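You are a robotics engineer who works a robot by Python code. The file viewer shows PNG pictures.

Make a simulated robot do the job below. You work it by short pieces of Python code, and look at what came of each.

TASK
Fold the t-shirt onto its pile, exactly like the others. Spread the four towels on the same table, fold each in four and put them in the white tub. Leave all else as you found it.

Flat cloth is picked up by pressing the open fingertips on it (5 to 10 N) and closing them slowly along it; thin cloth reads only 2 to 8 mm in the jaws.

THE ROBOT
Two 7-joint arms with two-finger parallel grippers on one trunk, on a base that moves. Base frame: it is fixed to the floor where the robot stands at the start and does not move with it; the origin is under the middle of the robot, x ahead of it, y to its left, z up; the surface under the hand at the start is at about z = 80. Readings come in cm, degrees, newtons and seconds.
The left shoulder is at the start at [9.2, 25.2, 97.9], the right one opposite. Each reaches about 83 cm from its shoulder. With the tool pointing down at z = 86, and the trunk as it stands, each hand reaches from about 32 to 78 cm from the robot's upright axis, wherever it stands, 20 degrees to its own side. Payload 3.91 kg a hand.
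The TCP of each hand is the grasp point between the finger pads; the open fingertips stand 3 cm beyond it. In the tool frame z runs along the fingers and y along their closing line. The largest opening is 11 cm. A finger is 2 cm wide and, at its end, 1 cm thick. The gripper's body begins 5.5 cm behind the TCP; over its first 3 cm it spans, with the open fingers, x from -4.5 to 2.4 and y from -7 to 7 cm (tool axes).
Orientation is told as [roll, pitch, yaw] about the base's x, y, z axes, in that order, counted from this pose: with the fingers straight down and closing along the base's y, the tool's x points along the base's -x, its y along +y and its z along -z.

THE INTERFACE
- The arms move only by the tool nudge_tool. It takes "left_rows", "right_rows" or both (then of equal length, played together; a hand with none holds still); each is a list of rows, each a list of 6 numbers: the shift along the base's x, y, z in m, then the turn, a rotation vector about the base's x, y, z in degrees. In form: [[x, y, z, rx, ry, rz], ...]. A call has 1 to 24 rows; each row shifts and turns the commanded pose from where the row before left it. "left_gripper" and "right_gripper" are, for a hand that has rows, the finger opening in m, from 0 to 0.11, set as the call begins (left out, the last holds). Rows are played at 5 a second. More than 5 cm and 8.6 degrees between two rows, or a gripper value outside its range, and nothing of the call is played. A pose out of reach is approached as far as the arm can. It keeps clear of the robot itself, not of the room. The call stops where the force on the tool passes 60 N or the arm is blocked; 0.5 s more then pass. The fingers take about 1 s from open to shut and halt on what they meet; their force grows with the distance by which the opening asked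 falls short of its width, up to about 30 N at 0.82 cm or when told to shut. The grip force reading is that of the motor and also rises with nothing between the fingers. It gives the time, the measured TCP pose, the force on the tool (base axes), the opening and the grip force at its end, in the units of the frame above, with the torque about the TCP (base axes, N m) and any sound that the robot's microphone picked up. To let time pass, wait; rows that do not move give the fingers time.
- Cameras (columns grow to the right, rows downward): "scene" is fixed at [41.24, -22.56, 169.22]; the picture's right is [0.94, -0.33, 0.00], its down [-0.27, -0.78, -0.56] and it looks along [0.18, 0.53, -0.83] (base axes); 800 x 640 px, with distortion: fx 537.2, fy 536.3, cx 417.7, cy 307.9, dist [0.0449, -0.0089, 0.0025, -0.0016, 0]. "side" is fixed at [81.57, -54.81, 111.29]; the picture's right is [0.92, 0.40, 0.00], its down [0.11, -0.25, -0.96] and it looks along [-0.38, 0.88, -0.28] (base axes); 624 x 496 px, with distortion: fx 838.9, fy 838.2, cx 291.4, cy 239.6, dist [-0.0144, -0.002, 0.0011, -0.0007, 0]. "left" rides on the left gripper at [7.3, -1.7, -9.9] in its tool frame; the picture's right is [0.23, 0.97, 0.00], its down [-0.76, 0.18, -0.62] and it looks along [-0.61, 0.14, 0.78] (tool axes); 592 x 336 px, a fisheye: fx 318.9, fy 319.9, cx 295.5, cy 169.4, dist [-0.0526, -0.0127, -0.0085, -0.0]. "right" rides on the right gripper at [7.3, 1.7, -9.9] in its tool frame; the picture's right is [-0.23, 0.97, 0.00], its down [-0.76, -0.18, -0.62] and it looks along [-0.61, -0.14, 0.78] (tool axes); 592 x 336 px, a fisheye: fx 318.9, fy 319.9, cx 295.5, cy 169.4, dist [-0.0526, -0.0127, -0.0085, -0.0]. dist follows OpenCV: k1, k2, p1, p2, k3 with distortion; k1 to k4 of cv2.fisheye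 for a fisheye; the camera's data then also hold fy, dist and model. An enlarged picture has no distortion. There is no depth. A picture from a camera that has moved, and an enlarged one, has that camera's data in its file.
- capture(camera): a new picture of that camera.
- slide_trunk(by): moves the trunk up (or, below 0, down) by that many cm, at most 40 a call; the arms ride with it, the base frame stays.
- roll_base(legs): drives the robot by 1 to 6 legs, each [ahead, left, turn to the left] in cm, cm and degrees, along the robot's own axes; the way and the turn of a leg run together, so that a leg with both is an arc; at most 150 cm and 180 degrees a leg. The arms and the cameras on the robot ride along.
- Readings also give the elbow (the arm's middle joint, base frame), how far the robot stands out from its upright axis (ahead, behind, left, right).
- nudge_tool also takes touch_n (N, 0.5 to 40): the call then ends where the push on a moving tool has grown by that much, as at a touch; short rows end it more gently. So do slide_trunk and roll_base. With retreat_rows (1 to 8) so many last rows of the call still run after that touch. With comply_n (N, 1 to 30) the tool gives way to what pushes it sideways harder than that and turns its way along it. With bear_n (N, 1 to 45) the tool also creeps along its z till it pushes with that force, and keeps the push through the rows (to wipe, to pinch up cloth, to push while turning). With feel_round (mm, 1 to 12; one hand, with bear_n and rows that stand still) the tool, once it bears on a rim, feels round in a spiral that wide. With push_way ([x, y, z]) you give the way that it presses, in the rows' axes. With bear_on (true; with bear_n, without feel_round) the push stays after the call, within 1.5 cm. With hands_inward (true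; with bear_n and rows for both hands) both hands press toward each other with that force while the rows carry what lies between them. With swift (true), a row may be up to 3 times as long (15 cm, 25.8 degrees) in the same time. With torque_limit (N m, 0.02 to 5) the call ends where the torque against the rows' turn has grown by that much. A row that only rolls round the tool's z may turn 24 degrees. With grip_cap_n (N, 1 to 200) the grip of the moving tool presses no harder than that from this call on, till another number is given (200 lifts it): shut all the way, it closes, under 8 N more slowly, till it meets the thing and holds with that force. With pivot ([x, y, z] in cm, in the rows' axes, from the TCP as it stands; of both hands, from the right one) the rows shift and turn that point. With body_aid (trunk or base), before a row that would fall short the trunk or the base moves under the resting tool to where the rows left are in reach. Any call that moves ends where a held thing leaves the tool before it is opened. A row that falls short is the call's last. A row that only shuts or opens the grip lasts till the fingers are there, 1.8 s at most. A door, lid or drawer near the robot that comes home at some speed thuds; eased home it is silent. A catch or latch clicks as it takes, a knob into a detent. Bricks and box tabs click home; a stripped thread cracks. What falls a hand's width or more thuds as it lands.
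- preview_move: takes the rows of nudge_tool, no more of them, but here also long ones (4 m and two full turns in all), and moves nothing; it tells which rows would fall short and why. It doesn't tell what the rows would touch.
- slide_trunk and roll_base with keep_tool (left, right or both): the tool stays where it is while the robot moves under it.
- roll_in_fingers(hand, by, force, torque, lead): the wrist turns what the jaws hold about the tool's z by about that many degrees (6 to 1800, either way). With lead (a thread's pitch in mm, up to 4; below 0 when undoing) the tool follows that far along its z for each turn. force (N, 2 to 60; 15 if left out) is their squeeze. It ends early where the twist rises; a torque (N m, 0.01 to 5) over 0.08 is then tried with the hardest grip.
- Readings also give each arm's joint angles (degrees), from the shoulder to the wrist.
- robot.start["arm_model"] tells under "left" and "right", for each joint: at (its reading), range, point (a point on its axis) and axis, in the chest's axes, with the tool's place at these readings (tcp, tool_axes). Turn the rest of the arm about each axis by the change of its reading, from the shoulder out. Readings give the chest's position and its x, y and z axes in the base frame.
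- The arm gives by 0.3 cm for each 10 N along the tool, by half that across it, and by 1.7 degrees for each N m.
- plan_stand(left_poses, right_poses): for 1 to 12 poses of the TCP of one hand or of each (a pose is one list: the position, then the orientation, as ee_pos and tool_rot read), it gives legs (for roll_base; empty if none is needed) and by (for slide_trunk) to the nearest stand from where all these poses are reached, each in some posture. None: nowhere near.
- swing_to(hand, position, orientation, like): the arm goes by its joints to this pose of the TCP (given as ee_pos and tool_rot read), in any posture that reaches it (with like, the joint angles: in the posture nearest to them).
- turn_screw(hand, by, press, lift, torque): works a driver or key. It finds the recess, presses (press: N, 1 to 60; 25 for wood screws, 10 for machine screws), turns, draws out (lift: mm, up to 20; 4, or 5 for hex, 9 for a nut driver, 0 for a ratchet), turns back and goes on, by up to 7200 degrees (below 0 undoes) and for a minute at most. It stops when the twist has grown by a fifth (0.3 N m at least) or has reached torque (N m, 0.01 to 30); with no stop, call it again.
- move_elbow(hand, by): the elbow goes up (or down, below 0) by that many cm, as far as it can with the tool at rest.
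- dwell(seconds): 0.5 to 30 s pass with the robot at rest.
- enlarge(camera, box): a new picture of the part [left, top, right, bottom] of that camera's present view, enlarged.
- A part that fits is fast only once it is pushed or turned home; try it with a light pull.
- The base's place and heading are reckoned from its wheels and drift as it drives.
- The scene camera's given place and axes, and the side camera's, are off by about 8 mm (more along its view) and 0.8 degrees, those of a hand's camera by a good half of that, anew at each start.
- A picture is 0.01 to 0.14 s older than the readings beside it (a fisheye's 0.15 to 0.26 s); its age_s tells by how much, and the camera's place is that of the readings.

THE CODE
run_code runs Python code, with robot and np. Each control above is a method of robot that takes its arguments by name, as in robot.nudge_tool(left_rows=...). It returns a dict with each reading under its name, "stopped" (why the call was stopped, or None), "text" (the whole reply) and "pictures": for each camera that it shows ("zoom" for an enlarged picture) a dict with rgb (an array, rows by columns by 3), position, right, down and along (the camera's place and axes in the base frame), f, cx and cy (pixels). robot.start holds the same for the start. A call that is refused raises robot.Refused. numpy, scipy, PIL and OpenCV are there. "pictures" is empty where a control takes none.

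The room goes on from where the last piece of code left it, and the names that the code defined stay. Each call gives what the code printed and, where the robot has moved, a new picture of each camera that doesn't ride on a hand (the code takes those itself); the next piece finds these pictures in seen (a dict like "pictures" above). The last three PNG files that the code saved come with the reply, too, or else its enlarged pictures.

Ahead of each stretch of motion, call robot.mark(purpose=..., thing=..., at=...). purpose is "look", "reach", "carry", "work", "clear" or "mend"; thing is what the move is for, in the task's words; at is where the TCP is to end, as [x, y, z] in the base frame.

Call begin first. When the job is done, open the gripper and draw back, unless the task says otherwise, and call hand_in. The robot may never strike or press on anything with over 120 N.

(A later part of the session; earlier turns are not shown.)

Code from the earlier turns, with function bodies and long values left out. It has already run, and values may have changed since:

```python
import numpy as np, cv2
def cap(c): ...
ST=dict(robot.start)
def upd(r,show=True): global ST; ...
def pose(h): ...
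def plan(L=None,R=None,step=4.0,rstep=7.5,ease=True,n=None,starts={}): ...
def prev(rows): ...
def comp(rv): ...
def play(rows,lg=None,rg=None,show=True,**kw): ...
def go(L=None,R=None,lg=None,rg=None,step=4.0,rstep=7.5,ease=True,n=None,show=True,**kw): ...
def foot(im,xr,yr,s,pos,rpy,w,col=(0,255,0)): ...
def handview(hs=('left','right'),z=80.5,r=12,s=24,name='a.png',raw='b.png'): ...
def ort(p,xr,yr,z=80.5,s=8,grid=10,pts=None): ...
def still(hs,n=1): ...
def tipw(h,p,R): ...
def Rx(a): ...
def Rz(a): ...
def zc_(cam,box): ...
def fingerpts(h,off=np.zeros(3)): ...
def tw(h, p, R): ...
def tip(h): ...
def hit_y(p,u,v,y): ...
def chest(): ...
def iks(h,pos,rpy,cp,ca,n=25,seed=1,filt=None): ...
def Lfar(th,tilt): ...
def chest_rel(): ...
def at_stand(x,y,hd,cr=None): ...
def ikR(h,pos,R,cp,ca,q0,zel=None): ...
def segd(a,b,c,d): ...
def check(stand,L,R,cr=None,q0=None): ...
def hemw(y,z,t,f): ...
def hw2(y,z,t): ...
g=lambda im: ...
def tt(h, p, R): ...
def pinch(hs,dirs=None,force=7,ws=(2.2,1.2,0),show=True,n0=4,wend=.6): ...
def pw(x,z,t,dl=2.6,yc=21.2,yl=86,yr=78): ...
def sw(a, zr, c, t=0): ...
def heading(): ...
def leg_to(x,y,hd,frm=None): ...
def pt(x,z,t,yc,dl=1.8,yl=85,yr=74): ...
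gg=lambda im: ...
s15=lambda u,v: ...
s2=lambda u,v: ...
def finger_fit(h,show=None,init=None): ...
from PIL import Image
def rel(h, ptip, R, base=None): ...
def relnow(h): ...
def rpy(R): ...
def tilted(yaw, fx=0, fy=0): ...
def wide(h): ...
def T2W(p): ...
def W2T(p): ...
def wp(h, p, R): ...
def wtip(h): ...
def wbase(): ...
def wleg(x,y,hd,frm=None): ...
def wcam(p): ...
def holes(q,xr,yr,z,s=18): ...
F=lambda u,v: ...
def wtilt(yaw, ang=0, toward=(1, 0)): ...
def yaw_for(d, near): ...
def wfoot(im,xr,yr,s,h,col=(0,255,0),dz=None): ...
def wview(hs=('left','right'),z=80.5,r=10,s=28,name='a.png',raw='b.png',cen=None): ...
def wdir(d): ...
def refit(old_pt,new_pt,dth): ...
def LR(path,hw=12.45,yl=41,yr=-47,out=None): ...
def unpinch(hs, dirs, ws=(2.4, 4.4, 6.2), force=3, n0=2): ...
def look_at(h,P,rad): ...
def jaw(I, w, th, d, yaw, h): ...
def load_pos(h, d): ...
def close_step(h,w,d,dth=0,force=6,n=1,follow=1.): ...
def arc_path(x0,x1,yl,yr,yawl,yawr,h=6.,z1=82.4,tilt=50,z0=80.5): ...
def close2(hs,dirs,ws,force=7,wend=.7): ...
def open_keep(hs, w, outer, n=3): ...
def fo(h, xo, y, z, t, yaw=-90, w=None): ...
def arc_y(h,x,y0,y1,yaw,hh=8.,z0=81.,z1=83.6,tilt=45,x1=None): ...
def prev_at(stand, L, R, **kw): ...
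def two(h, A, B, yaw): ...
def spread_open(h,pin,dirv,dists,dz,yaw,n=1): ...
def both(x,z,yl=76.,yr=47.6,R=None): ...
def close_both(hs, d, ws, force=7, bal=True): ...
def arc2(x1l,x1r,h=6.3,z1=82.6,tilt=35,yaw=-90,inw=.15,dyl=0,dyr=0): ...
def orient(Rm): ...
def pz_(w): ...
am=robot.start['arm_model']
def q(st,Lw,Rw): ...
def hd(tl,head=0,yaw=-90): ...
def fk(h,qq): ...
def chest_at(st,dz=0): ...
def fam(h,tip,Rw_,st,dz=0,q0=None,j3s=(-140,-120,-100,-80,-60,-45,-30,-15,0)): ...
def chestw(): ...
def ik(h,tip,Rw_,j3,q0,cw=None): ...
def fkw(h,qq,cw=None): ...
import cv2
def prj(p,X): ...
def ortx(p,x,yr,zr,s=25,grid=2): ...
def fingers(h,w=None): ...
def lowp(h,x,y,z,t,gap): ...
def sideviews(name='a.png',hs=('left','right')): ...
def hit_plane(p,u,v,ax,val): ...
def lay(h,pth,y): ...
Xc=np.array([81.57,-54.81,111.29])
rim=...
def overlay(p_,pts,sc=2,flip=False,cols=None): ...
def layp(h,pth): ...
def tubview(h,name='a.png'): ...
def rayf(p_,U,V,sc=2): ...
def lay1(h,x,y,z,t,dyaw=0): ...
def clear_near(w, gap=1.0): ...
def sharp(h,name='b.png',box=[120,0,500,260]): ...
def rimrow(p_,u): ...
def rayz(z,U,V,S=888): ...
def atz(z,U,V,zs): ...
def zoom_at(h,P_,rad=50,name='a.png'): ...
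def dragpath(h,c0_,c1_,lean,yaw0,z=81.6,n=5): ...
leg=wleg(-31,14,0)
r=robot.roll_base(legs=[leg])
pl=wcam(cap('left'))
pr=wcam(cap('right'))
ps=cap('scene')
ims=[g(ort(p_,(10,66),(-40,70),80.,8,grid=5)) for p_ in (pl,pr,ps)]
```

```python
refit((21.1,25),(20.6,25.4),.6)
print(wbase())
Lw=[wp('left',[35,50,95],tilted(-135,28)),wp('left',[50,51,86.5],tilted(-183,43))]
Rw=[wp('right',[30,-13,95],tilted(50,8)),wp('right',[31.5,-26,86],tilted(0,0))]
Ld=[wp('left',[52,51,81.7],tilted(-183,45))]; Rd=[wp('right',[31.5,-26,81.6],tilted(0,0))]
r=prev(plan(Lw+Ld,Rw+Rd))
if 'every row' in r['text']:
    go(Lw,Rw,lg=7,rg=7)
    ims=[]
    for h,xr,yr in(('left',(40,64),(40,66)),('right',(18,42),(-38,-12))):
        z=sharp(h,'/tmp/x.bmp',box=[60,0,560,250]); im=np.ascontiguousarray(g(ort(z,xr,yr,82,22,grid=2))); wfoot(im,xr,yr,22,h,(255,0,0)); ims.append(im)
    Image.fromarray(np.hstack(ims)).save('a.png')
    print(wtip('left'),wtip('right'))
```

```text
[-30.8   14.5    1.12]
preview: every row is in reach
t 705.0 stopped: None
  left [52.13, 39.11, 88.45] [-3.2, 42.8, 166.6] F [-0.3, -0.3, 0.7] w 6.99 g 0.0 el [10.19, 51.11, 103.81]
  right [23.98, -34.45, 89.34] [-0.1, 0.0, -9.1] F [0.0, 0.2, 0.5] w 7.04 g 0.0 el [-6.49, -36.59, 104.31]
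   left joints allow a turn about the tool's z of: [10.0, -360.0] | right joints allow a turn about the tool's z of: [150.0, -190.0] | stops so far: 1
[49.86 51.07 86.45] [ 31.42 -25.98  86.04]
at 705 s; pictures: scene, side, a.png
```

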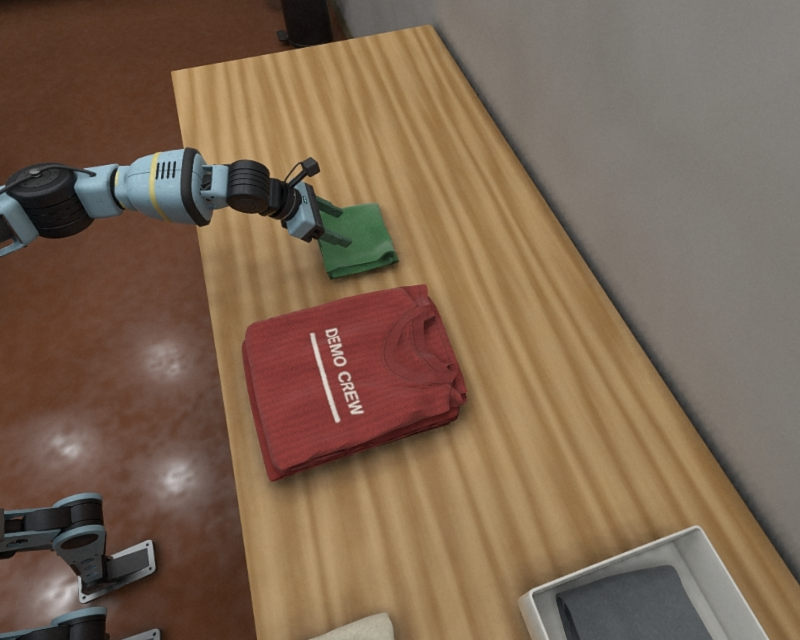

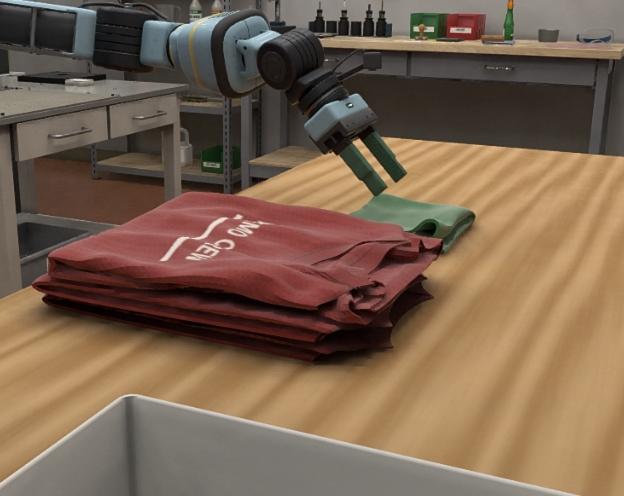

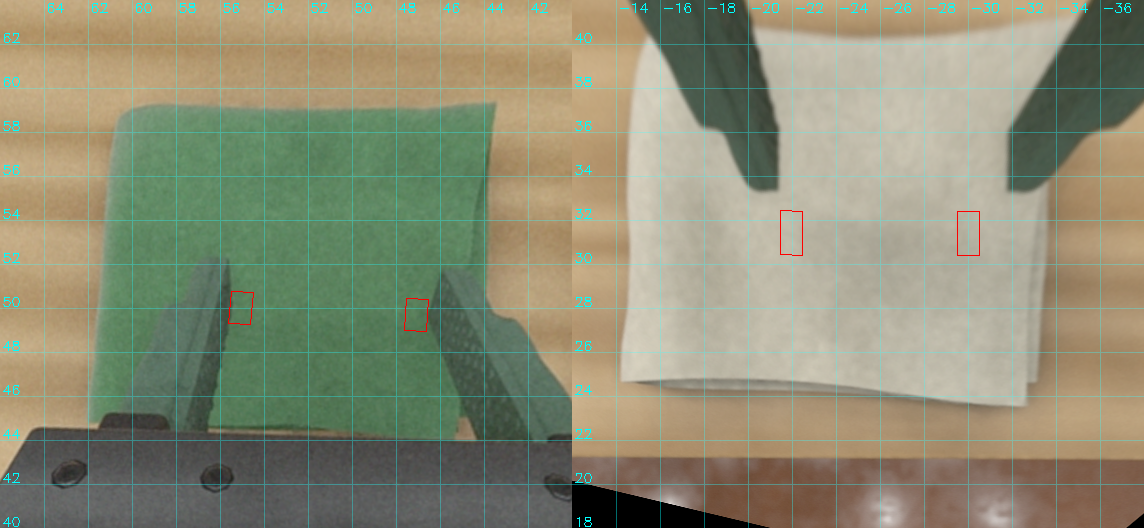

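```python
go([wp('left',[52,51.3,82.35],tilted(-184.5,45))],[wp('right',[32,-25.5,81.6],tilted(-3,0))],step=2,show=False)
print(wtip('left'),wtip('right'),ST['left_ft_force'],ST['right_ft_force'])
zl_=wtip('left')[2]; zr_=wtip('right')[2]
Lp=[(46,51.6,30,0),(40,52,15,10),(34.5,52.4,3,38),(29.8,52.8,0,70),(26.3,53,0,94.5)]
Lw=[wp('left',[x,y,zl_-.75+np.sin(np.radians(l))],Rz(a)@tilted(-184.5,l)) for x,y,l,a in Lp]
Rp=[(31.8,-25.3,17),(31.2,-25,37),(30.2,-24.6,57),(28.9,-24.3,76),(27.2,-24,93)]
Rw=[wp('right',[x,y,zr_],Rz(a)@tilted(-3,0)) for x,y,a in Rp]
rows=plan(Lw,Rw,step=2.0,rstep=6.5); print(len(rows['left']))
r=prev(rows)
if 'every row' in r['text']:
    robot.mark(purpose="carry",thing="green towel and beige towel",at=Lw[-1][0].tolist())
    rows={h:np.vstack([np.zeros((1,6)),v]) for h,v in rows.items()}
    play(rows,bear_n=4)
    ims=[]
    for h,xr,yr in(('left',(12,38),(40,66)),('right',(12,38),(-38,-12))):
        z=sharp(h,'/tmp/x.bmp',box=[60,0,560,200]); im=np.ascontiguousarray(g(ort(z,xr,yr,82,22,grid=2))); wfoot(im,xr,yr,22,h,(255,0,0)); ims.append(im)
    Image.fromarray(np.hstack(ims)).save('a.png')
    print(wtip('left'),wtip('right'))
```

```text
[51.98 51.31 82.38] [ 31.97 -25.44  81.74] [0.0, -0.3, 1.1] [0.1, -0.1, 2.7]
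21
preview: every row is in reach
t 711.0 stopped: None
  left [32.38, 44.17, 84.11] [0.1, 0.3, -99.6] F [1.3, -0.3, 5.0] w 6.99 g 0.1 el [5.39, 59.0, 101.99]
  right [20.22, -31.86, 84.9] [0.0, -0.1, 80.8] F [1.6, 0.3, 4.3] w 7.02 g 0.1 el [-9.82, -38.71, 102.5]
   left joints allow a turn about the tool's z of: [100.0, -240.0] | right joints allow a turn about the tool's z of: [240.0, -110.0] | stops so far: 1
[27.53 53.01 81.31] [ 27.3  -23.99  81.6 ]
at 711 s; pictures: scene, side, a.png
```

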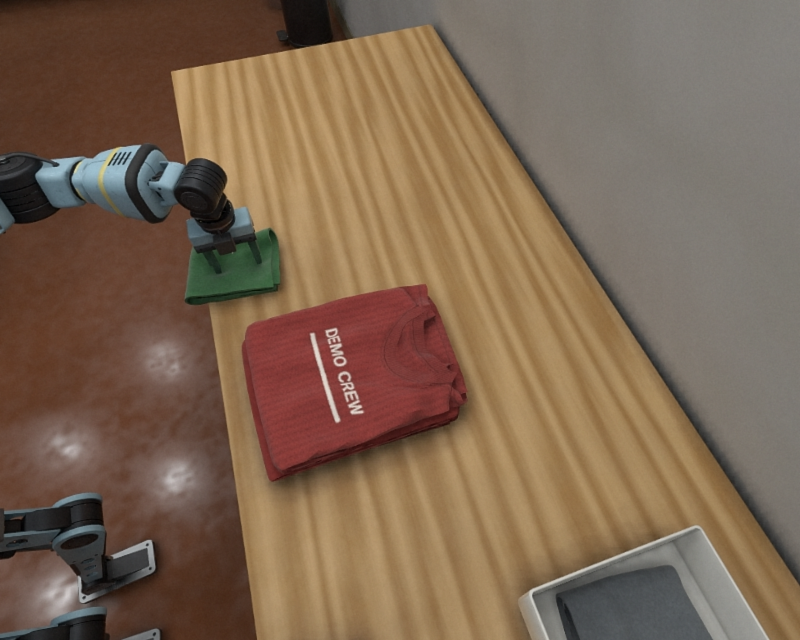

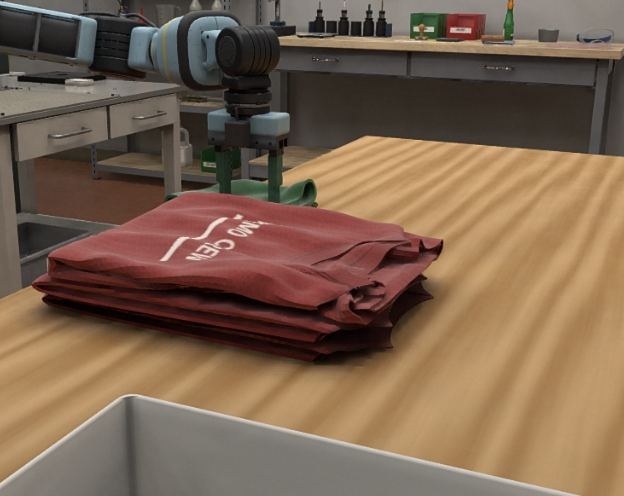

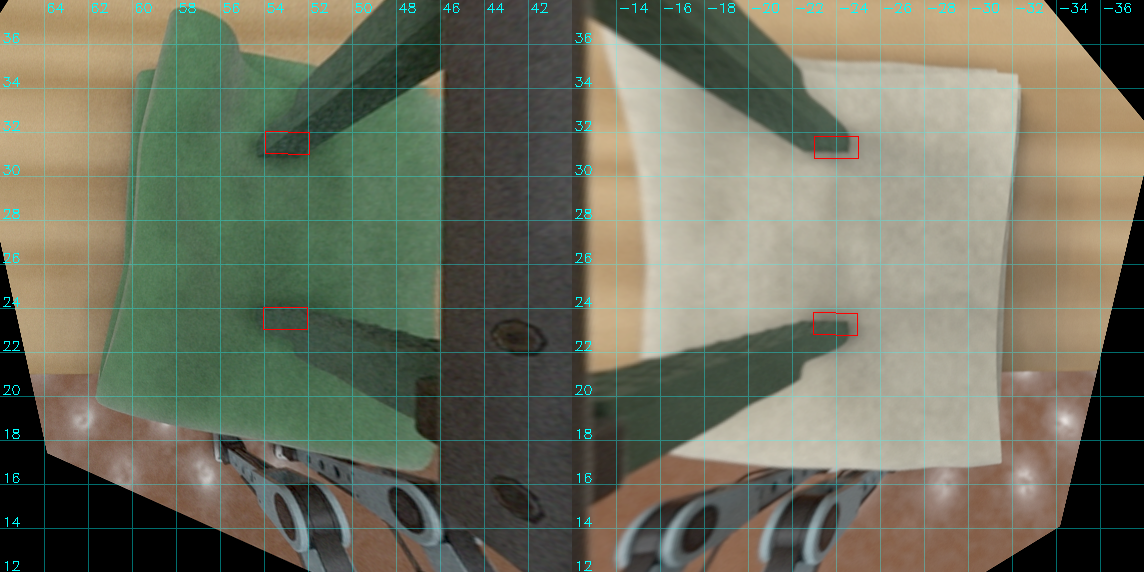

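```python
t=wtip('left')
rows=plan([wp('left',[25.9,53,t[2]],tilted(-80.5,0))],None,step=1,rstep=3.5)
play(rows,bear_n=4)
z=sharp('left','/tmp/x.bmp',box=[60,0,560,200]); xr,yr=(12,38),(40,66); im=np.ascontiguousarray(g(ort(z,xr,yr,82,22,grid=2))); Image.fromarray(im).save('a.png')
YG={'left':53.0,'right':-23.9}
def topre(h):
    yw=-90 if h=='left' else 90; t=wtip(h); y=YG[h]
    return [wp(h,[t[0]-.3,t[1],85.6],tilted(yw+(7 if h=='left' else 0),0)),wp(h,[20,y,88],tilted(yw,4)),wp(h,[10.5,y,85],tilted(yw,14)),wp(h,[10.5,y,78.5],tilted(yw,42)),wp(h,[12.5,y,80],tilted(yw,88))]
Lw,Rw=topre('left'),topre('right')
r=prev(plan(Lw+[wp('left',[20,53,80.8],tilted(-90,90))],Rw+[wp('right',[20,-23.9,80.8],tilted(90,90))]))
```

```text
t 712.4 stopped: None
  left [30.7, 44.51, 84.24] [0.1, -0.1, -89.1] F [1.4, -0.7, 3.7] w 6.99 g 0.1 el [4.21, 60.3, 101.8]
  right [20.21, -31.85, 84.9] [0.1, -0.1, 80.9] F [1.5, 0.3, 4.3] w 7.02 g 0.1 el [-9.82, -38.71, 102.5]
   left joints allow a turn about the tool's z of: [120.0, -230.0] | stops so far: 1
preview: every row is in reach
at 713 s; pictures: scene, side, a.png
```

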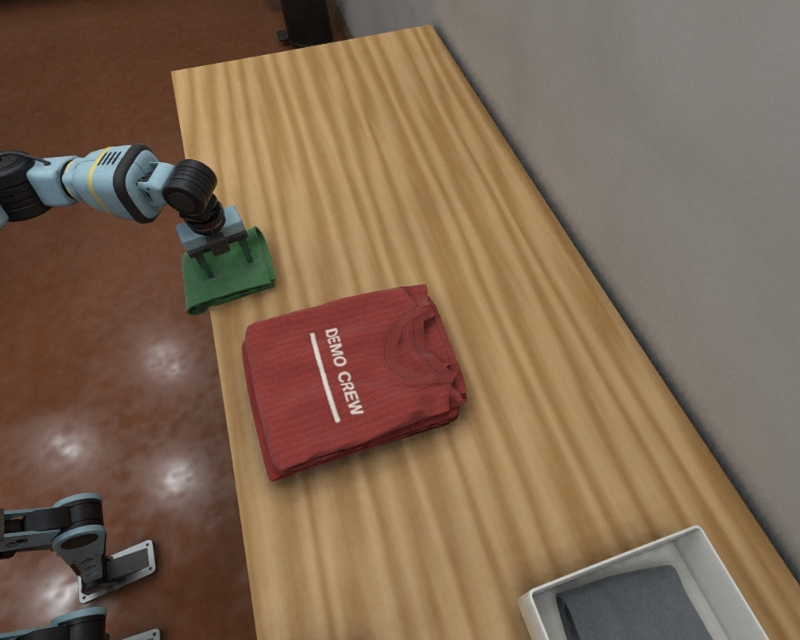

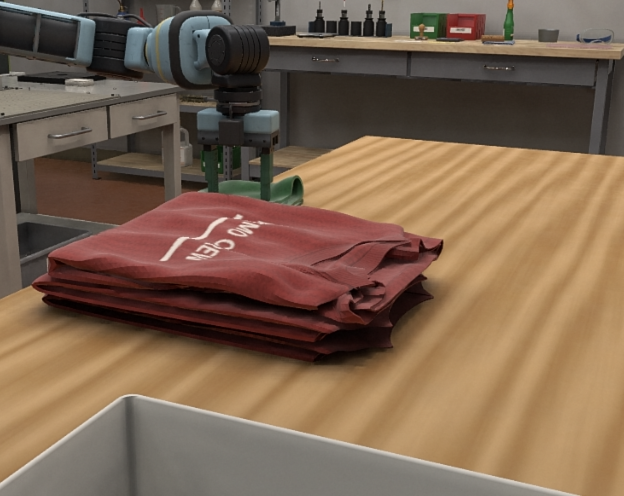

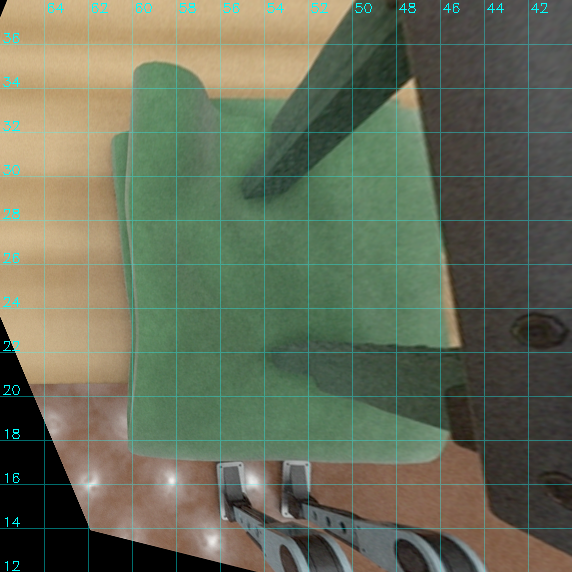

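```python
robot.mark(purpose="reach",thing="green towel and beige towel",at=wp('left',[20,53,80.8],tilted(-90,90))[0].tolist())
go(Lw,Rw,step=3.6)
print(wtip('left'),wtip('right'),ST['left_joint angles'],ST['right_joint angles'])
zl=sharp('left','/tmp/x.bmp',box=[60,0,560,200]); zr=sharp('right','/tmp/x.bmp',box=[60,0,560,200])
a=np.hstack([ortx(zl,17,(41,65),(72,88)),ortx(zr,17,(-36,-12),(72,88))])
b=np.hstack([ortx(zl,20.6,(41,65),(72,88)),ortx(zr,20.6,(-36,-12),(72,88))])
Image.fromarray(np.vstack([a,b])).save('a.png')
ims=[]
for h,box in(('left',[110,215,290,335]),):
    z=zc_('scene',box); im=np.ascontiguousarray(g(z['rgb']))
    for P_,c in((fingers(h),(255,0,0)),(np.array([[20.65,y,80] for y in range(36,70,3)]),(0,255,255))):
        u,v=prj(z,P_)
        for a_,b_ in zip(u,v): cv2.circle(im,(int(a_),int(b_)),2,c,-1)
Image.fromarray(im).save('b.png')
```

```text
t 716.7 stopped: None
  left [14.6, 46.86, 79.65] [87.8, -0.1, -99.2] F [-0.1, 0.0, 1.0] w 6.99 g 0.0 el [-12.12, 70.61, 101.82]
  right [2.52, -28.97, 80.27] [-87.9, 0.3, 80.9] F [-0.5, 1.0, -1.8] w 7.04 g 0.0 el [-28.31, -43.89, 103.01]
   left joints allow a turn about the tool's z of: [210.0, -130.0] | right joints allow a turn about the tool's z of: [130.0, -210.0] | stops so far: 1
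[12.54 52.88 79.73] [ 12.37 -23.9   79.86] [65.1, 81.5, -96.9, 126.2, -68.6, -69.0, 42.1] [72.2, 83.6, -106.6, 128.4, -68.3, -73.3, 42.2]
at 717 s; pictures: scene, side, a.png, b.png
```

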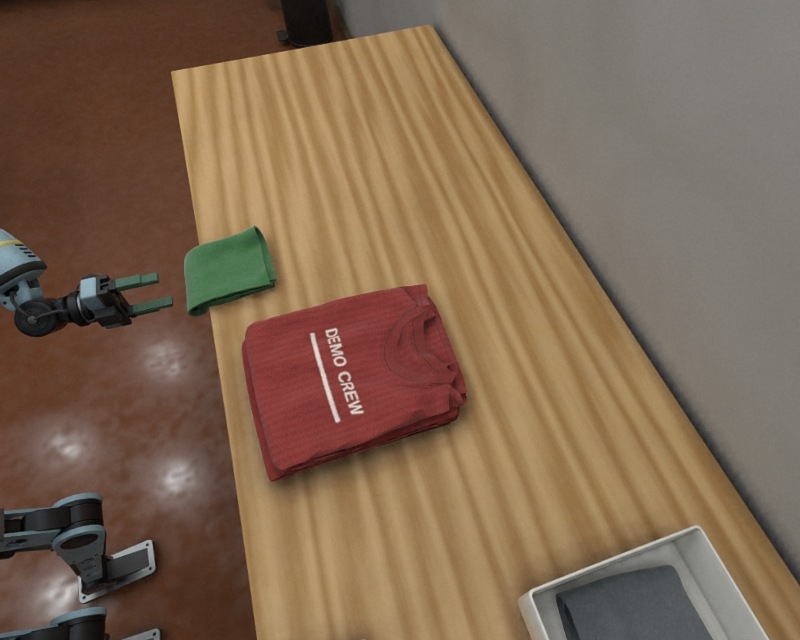

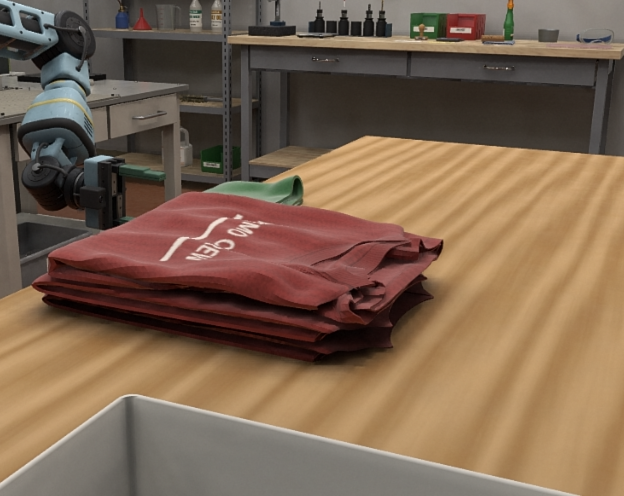

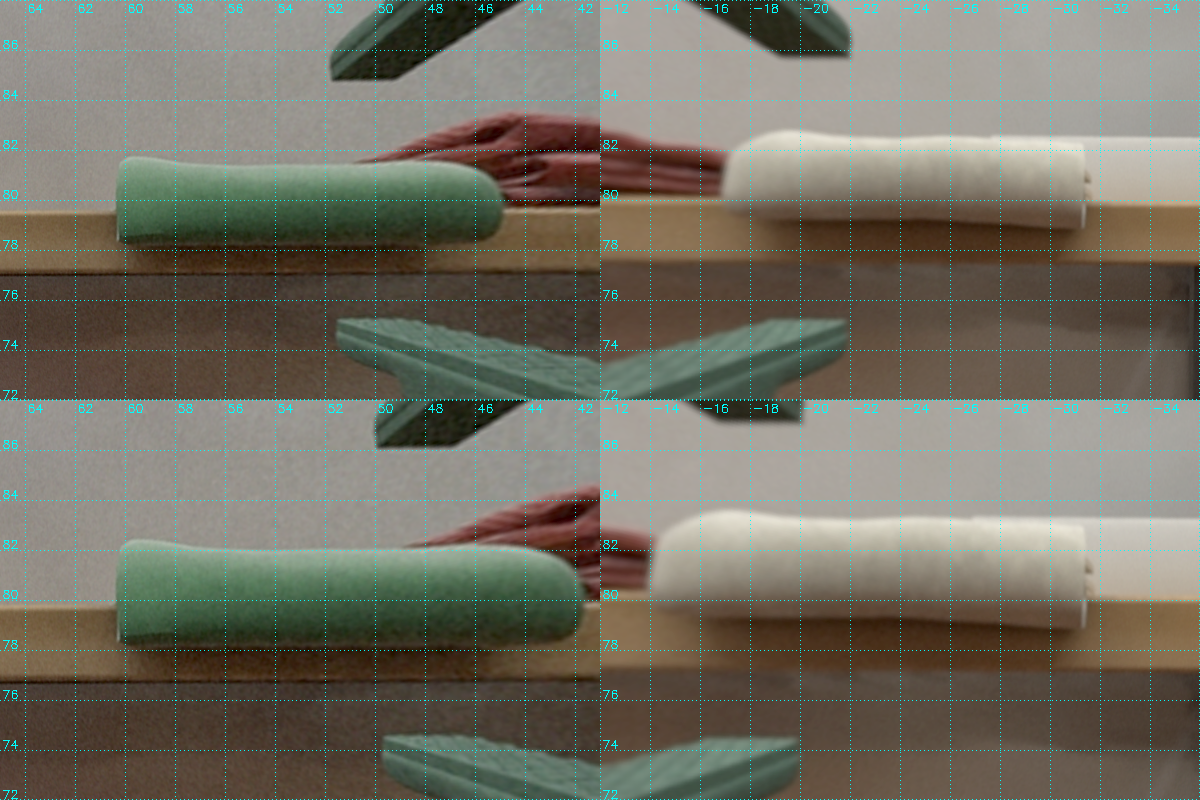

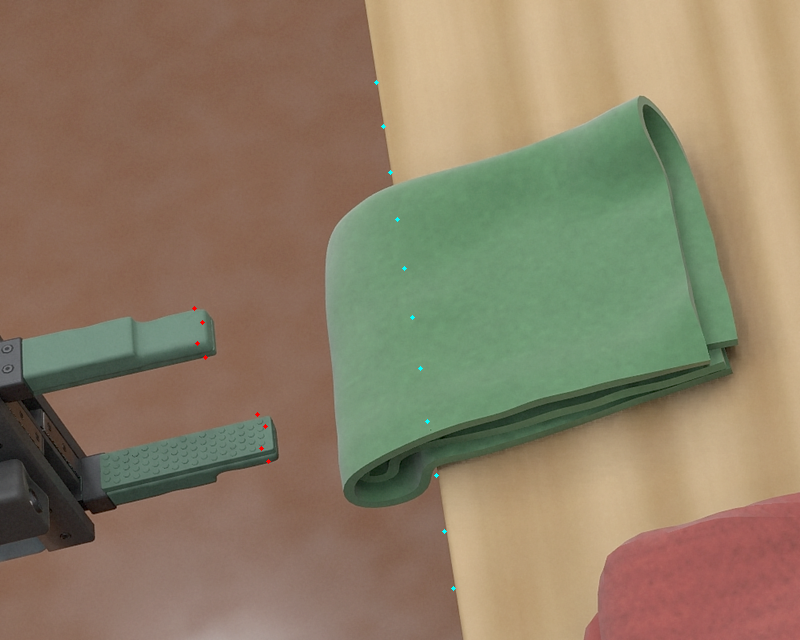

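```python
Lw=[lowp('left',x,52.9,z,t,7) for x,z,t in [(16.3,76.9,91),(19.3,77.4,93),(19.2,78.7,92),(19.4,79.6,90)]]
Rw=[lowp('right',x,-24.1,z,t,7) for x,z,t in [(16.6,77.6,91),(19.9,78.3,92),(19.9,79.2,91),(20.05,79.8,90)]]
rows=plan(Lw,Rw,step=1.5)
r=prev(rows)
if 'every row' in r['text']:
    play(rows)
    robot.mark(purpose="carry",thing="green towel and beige towel",at=W2T(np.array([66,-40,88.])).tolist())
    d=np.array([[0,0,-.012,0,0,0],[0,0,-.009,0,0,0],[0,0,-.003,0,0,0],[0]*6,[0]*6])
    play({'left':d,'right':d},lg=0,rg=0)
    P=sideviews(); print(wtip('left'),wtip('right'))
    Image.fromarray(g(zc_('scene',[120,215,300,335])['rgb'])).save('b.png')
```

```text
preview: every row is in reach
t 718.8 stopped: None
  left [21.3, 45.88, 82.9] [89.8, 0.1, -98.7] F [-0.4, 0.3, 1.3] w 6.99 g 0.7 el [-10.29, 69.99, 101.3]
  right [10.21, -30.33, 83.56] [-89.9, 0.0, 81.4] F [-0.6, 1.0, -1.9] w 7.04 g 0.0 el [-26.4, -43.81, 102.8]
   left joints allow a turn about the tool's z of: [210.0, -130.0] | right joints allow a turn about the tool's z of: [130.0, -210.0] | stops so far: 1
t 719.8 stopped: None
  left [21.36, 45.8, 80.48] [89.8, 0.2, -98.7] F [0.0, 0.2, 1.7] w 1.09 g 29.8 el [-9.71, 69.4, 99.9]
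  right [10.11, -30.35, 81.19] [-90.0, -0.1, 81.4] F [-0.5, 0.6, -1.5] w 0.99 g 29.9 el [-25.48, -43.5, 101.49]
   left joints allow a turn about the tool's z of: [210.0, -130.0] | right joints allow a turn about the tool's z of: [130.0, -210.0] | stops so far: 1
[19.39 52.91 80.67] [ 20.08 -24.06  80.89]
at 720 s; pictures: scene, side, a.png, b.png
```

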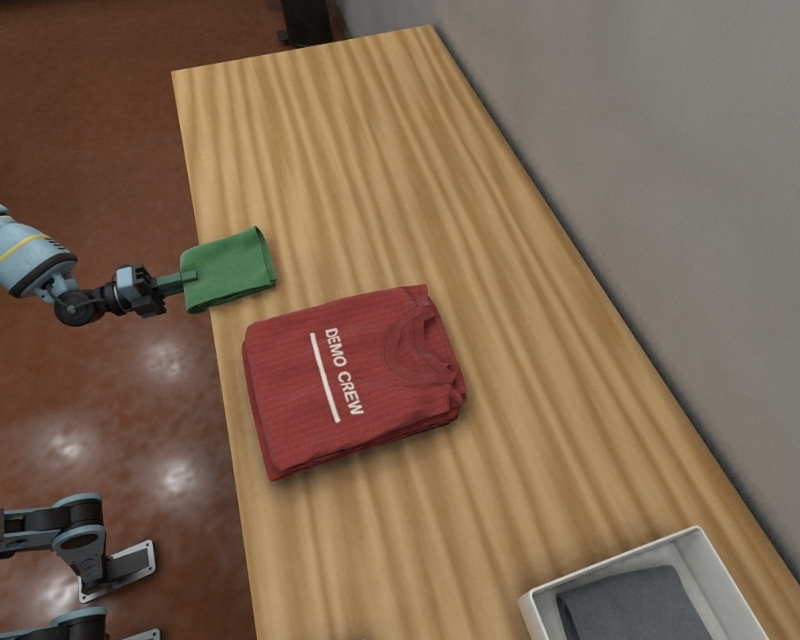

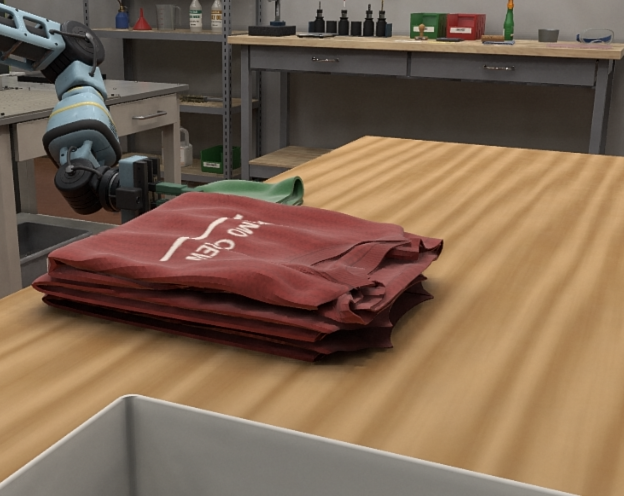

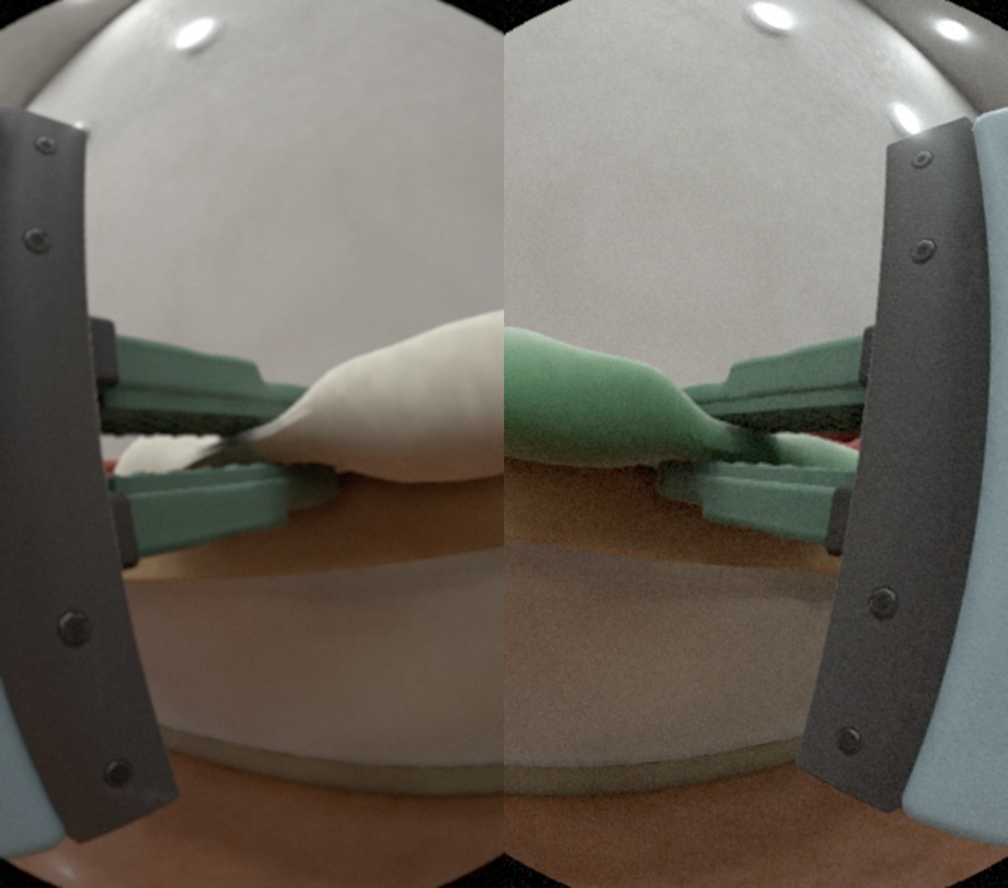

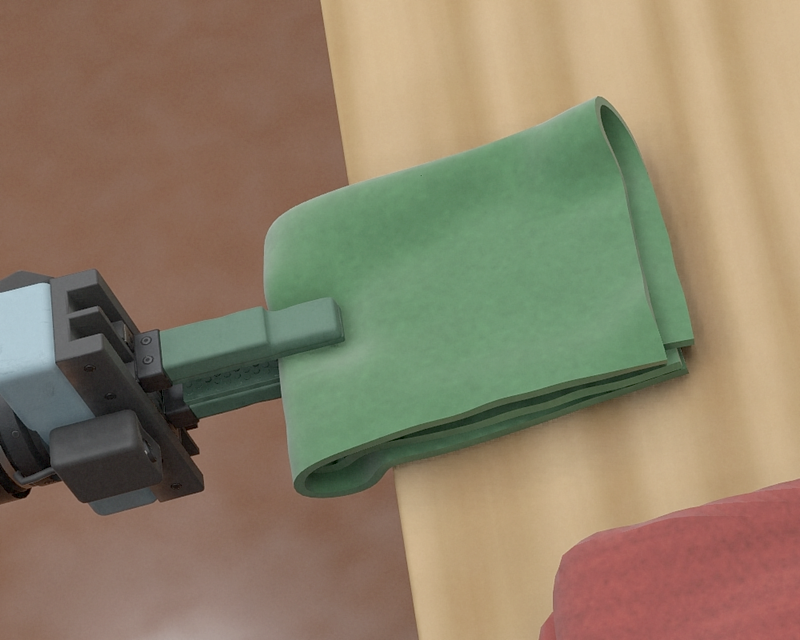

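```python
lift=[(20.8,85,76),(23,90,54),(25.5,95.5,36),(27,102,26),(28,106.5,23),(30,108.5,23)]
Ly=[52.9,52.9,52.9,52,43,28]; Ry=[-24.1,-24.1,-24.1,-23.5,-14,0]
Lw=[wp('left',[x,y,z],tilted(-90,t)) for (x,z,t),y in zip(lift,Ly)]; Rw=[wp('right',[x,y,z],tilted(90,t)) for (x,z,t),y in zip(lift,Ry)]
rows=plan(Lw,Rw,step=2.8,rstep=6.5)
r=prev(rows)
if 'every row' in r['text']:
    play(rows)
    print(wtip('left'),wtip('right'),ST['left_joint angles'],ST['right_joint angles'])
    sharp('left','a.png');sharp('right','b.png')
    Image.fromarray(g(zc_('side',[0,0,320,255])['rgb'])).save('c.png')
```

```text
preview: every row is in reach
t 724.7 stopped: None
  left [29.81, 19.33, 111.07] [23.4, -0.3, -98.7] F [0.2, -0.3, 0.4] w 1.0 g 29.9 el [11.13, 46.41, 115.91]
  right [25.46, -8.48, 111.56] [-23.2, 0.2, 81.1] F [0.1, 0.2, 0.0] w 0.94 g 30.0 el [-0.19, -28.61, 116.19]
   left joints allow a turn about the tool's z of: [140.0, -210.0] | right joints allow a turn about the tool's z of: [200.0, -140.0] | stops so far: 1
[ 30.03  28.05 108.52] [ 30.04  -0.1  108.5 ] [133.1, 25.3, -72.5, 86.1, 79.2, -101.3, -32.5] [134.1, 29.3, -72.9, 88.3, 80.4, -102.3, -32.4]
at 726 s; pictures: scene, side, a.png, b.png, c.png
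```

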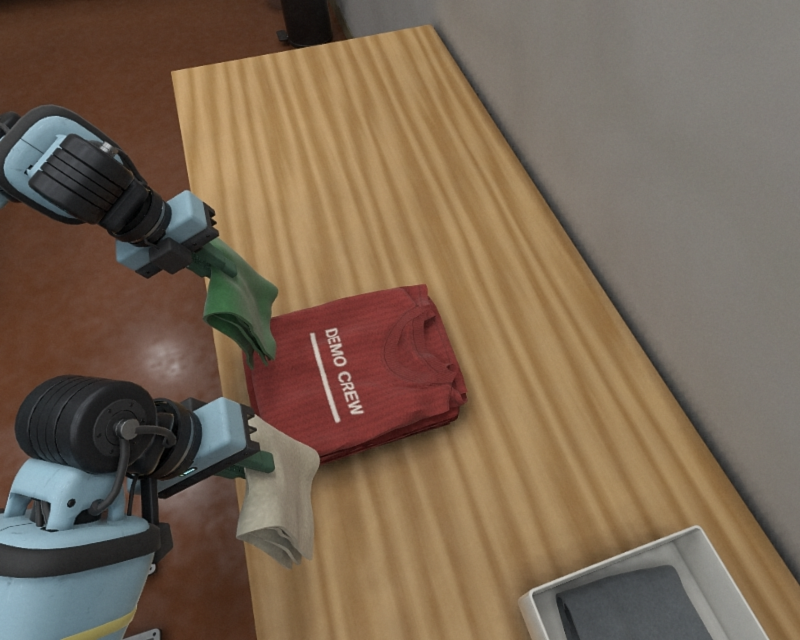

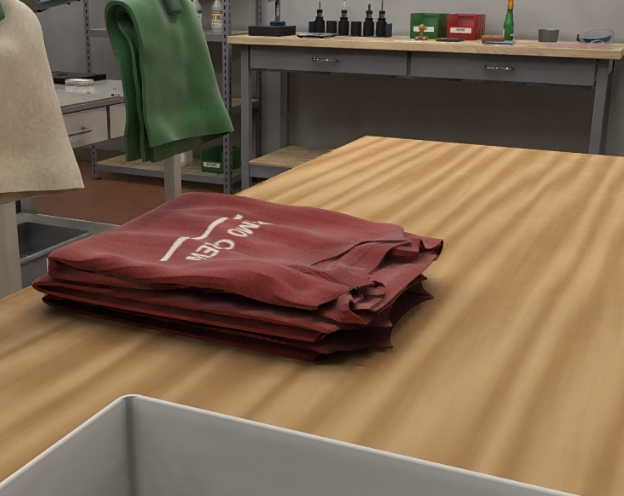

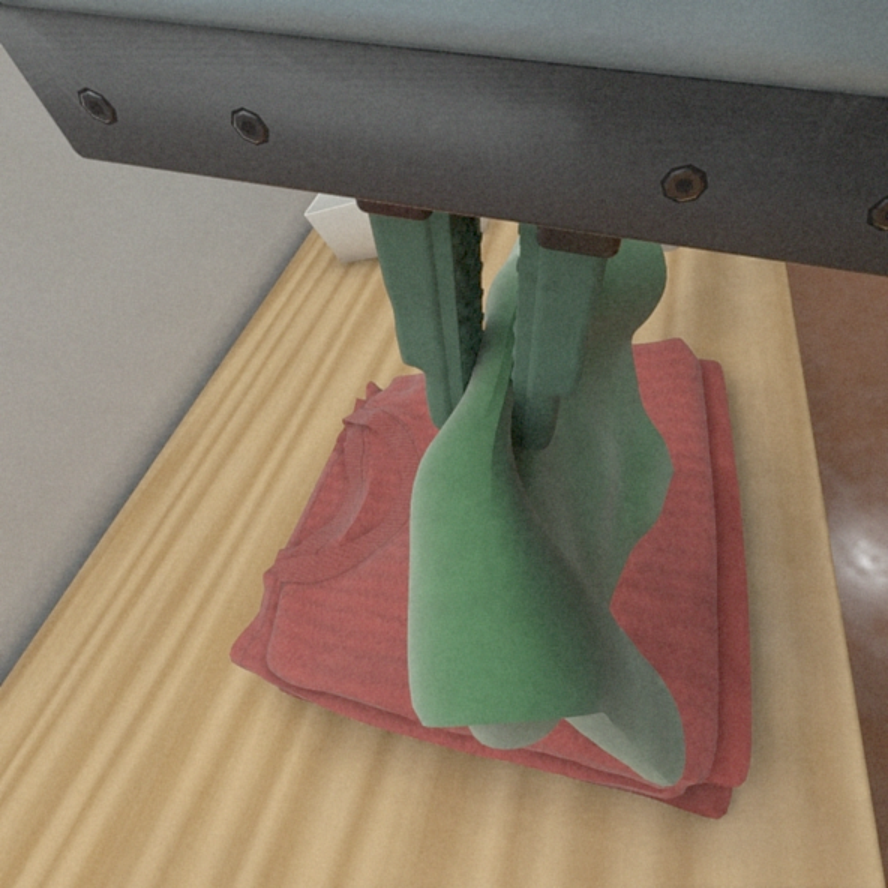

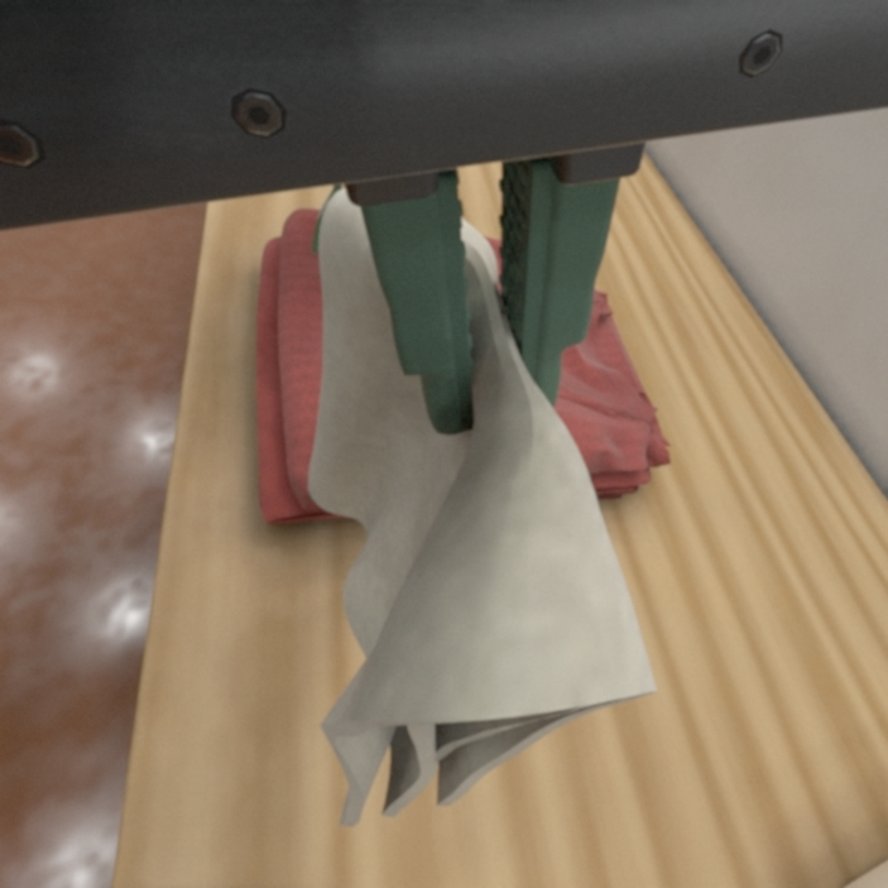

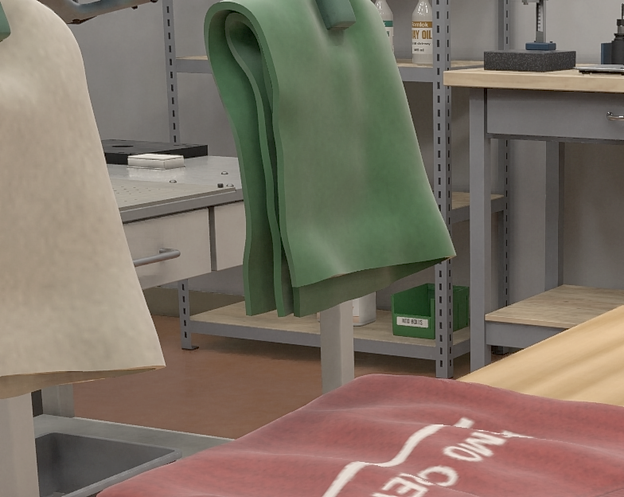

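```python
leg=wleg(2,-34,-3); print(leg)
r=robot.roll_base(legs=[leg]); upd(r)
print(wbase(),wtip('left'),wtip('right'))
zl=sharp('left','/tmp/x.bmp',box=[0,0,592,250]); zr=sharp('right','/tmp/x.bmp',box=[0,0,592,250])
ims=[g(ort(p_,(46,92),(-68,-10),90.,10,grid=5)) for p_ in (zl,zr)]
Image.fromarray(np.hstack(ims)).save('a.png')
```

```text
[33.6125624604121, -47.99279058152951, -4.12]
t 730.6 stopped: None
  left [55.58, -38.26, 111.06] [23.3, -0.4, -103.4] F [-0.2, -0.5, 0.3] w 1.0 g 30.2 el [39.18, -9.68, 115.9]
  right [48.91, -65.56, 111.56] [-23.2, 0.3, 76.1] F [-0.1, 0.5, -0.5] w 0.94 g 30.3 el [21.71, -83.4, 116.2]
   stops so far: 1
[  2.49 -33.81  -3.58] [ 64.41 -24.95 108.5 ] [ 62.05 -52.96 108.5 ]
at 731 s; pictures: scene, side, a.png
```

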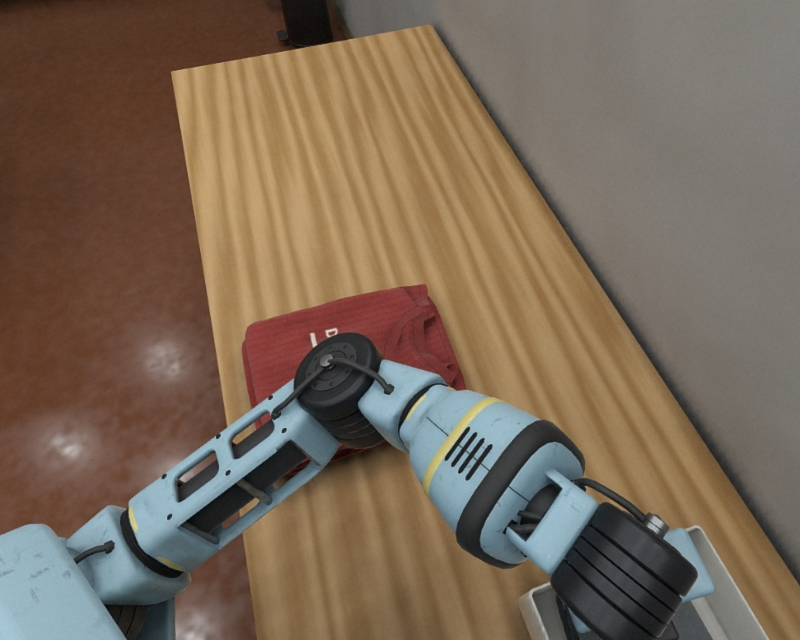

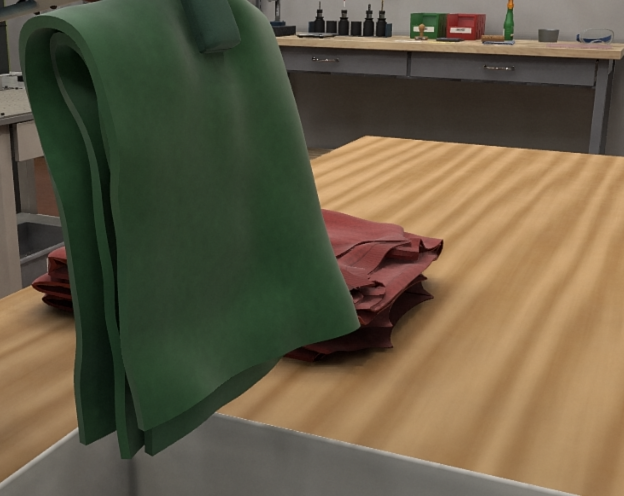

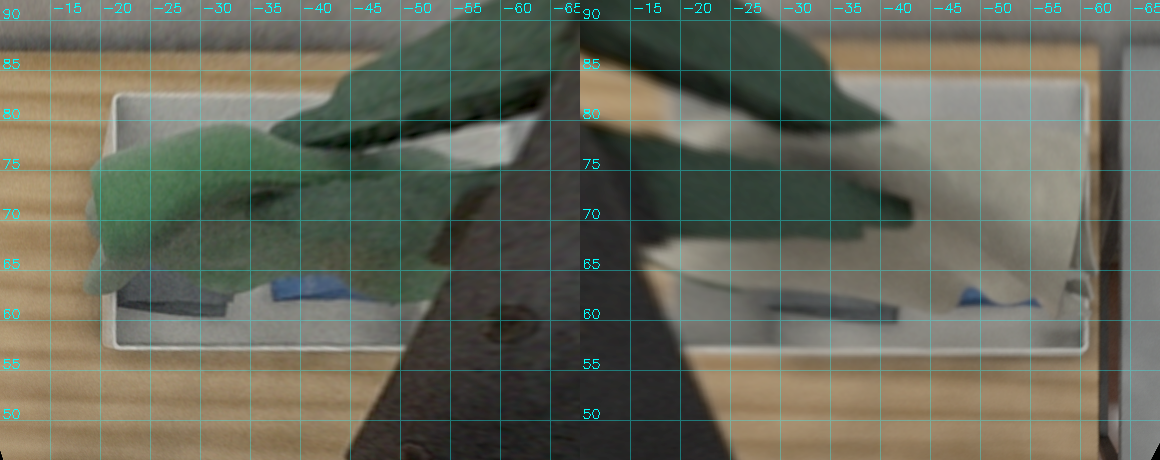

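```python
refit((70,-41),(70,-40.2),.4)
print(wbase(),wtip('left'),wtip('right'))
pd=cap('side'); t=wtip('left')
for nm,uv,dy in (('open bottom L4',(82,443),-6.5),('L3',(125,458),-6.5),('L2',(150,455),-6.5),('L1',(142,428),-6.5),('spine side upper',(360,328),7)):
    print(nm,(hit_plane(pd,*uv,1,t[1]+dy)-t).round(1))
zl=sharp('left','/tmp/x.bmp',box=[0,0,592,336]); zr=sharp('right','/tmp/x.bmp',box=[0,0,592,336])
Image.fromarray(np.hstack([overlay(p_,[rim,Xc[None]+np.array([[0,0,0],[2,0,0],[-2,0,0],[0,0,2],[0,0,-2]])],1.2,True) for p_ in(zl,zr)])).save('a.png')
```

```text
[  2.45 -33.48  -3.18] [ 64.3  -24.19 108.5 ] [ 62.13 -52.21 108.5 ]
open bottom L4 [ -1.7  -6.5 -14.6]
L3 [  0.4  -6.5 -14.7]
L2 [  1.5  -6.5 -14.3]
L1 [  1.2  -6.5 -13.2]
spine side upper [  5.2   7.  -13.4]
at 733 s; pictures: a.png
```

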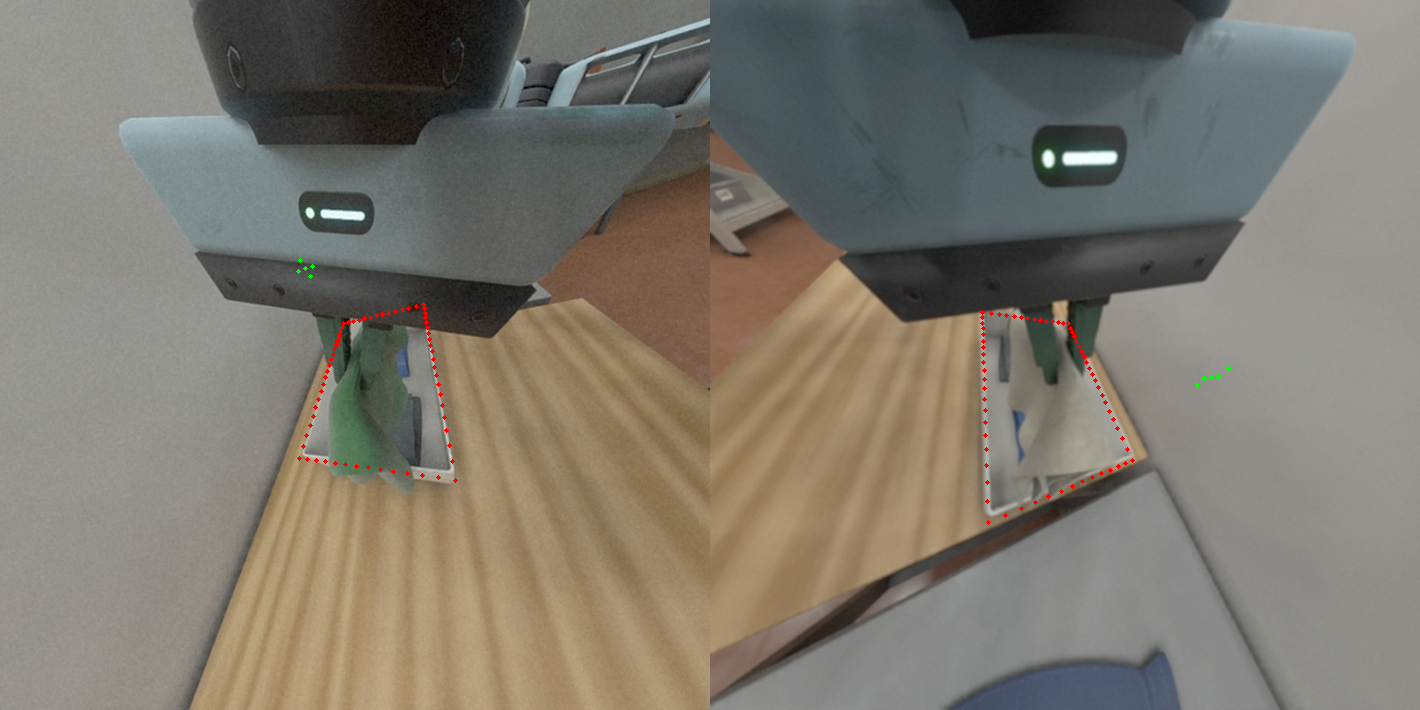

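```python
p1=[(69.5,106.3,26),(75.3,102.5,32),(79.3,98.7,35),(78.3,97.3,35),(75,96,35),(71,93.6,35),(67.3,90.6,33)]
p2=[(65.4,88.1,28),(65.4,86.6,22)]
yl=[-29.9,-30.2,-30,-29.9,-29.7,-29.5,-29.3,-29.2,-29.2]; yr_=[-49.9,-49.6,-49.6,-49.6,-49.6,-49.6,-49.6,-49.6,-49.6]
Lw=[lay1('left',x,y,z,t) for (x,z,t),y in zip(p1+p2,yl)]; Rw=[lay1('right',x,y,z,t) for (x,z,t),y in zip(p1+p2,yr_)]
print([clear_near(w) for w in Lw])
r=prev(plan(Lw,Rw))
if 'every row' in r['text']:
    robot.mark(purpose="carry",thing="green towel and beige towel",at=Lw[-1][0].tolist())
    go(Lw[:7],Rw[:7],step=2.0)
    zl=sharp('left','a.png',box=[60,0,560,200]); zr=sharp('right','b.png',box=[60,0,560,200]); print(wtip('left'),wtip('right'))
```

```text
[np.float64(21.3), np.float64(18.4), np.float64(17.2), np.float64(15.6), np.float64(12.3), np.float64(8.0), np.float64(4.3), np.float64(2.6), np.float64(2.0)]
preview: every row is in reach
t 736.9 stopped: None
  left [57.25, -43.8, 92.93] [32.9, -0.1, -99.4] F [0.7, -0.2, -0.1] w 1.02 g 30.0 el [40.3, -12.0, 107.02]
  right [53.95, -63.86, 93.39] [-33.1, -0.1, 80.5] F [0.4, 0.1, -0.6] w 0.94 g 29.9 el [22.2, -84.09, 106.5]
   left joints allow a turn about the tool's z of: [160.0, -240.0] | right joints allow a turn about the tool's z of: [260.0, -150.0] | stops so far: 1
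[ 67.29 -29.29  90.61] [ 67.29 -49.61  90.58]
at 737 s; pictures: scene, side, a.png, b.png
```

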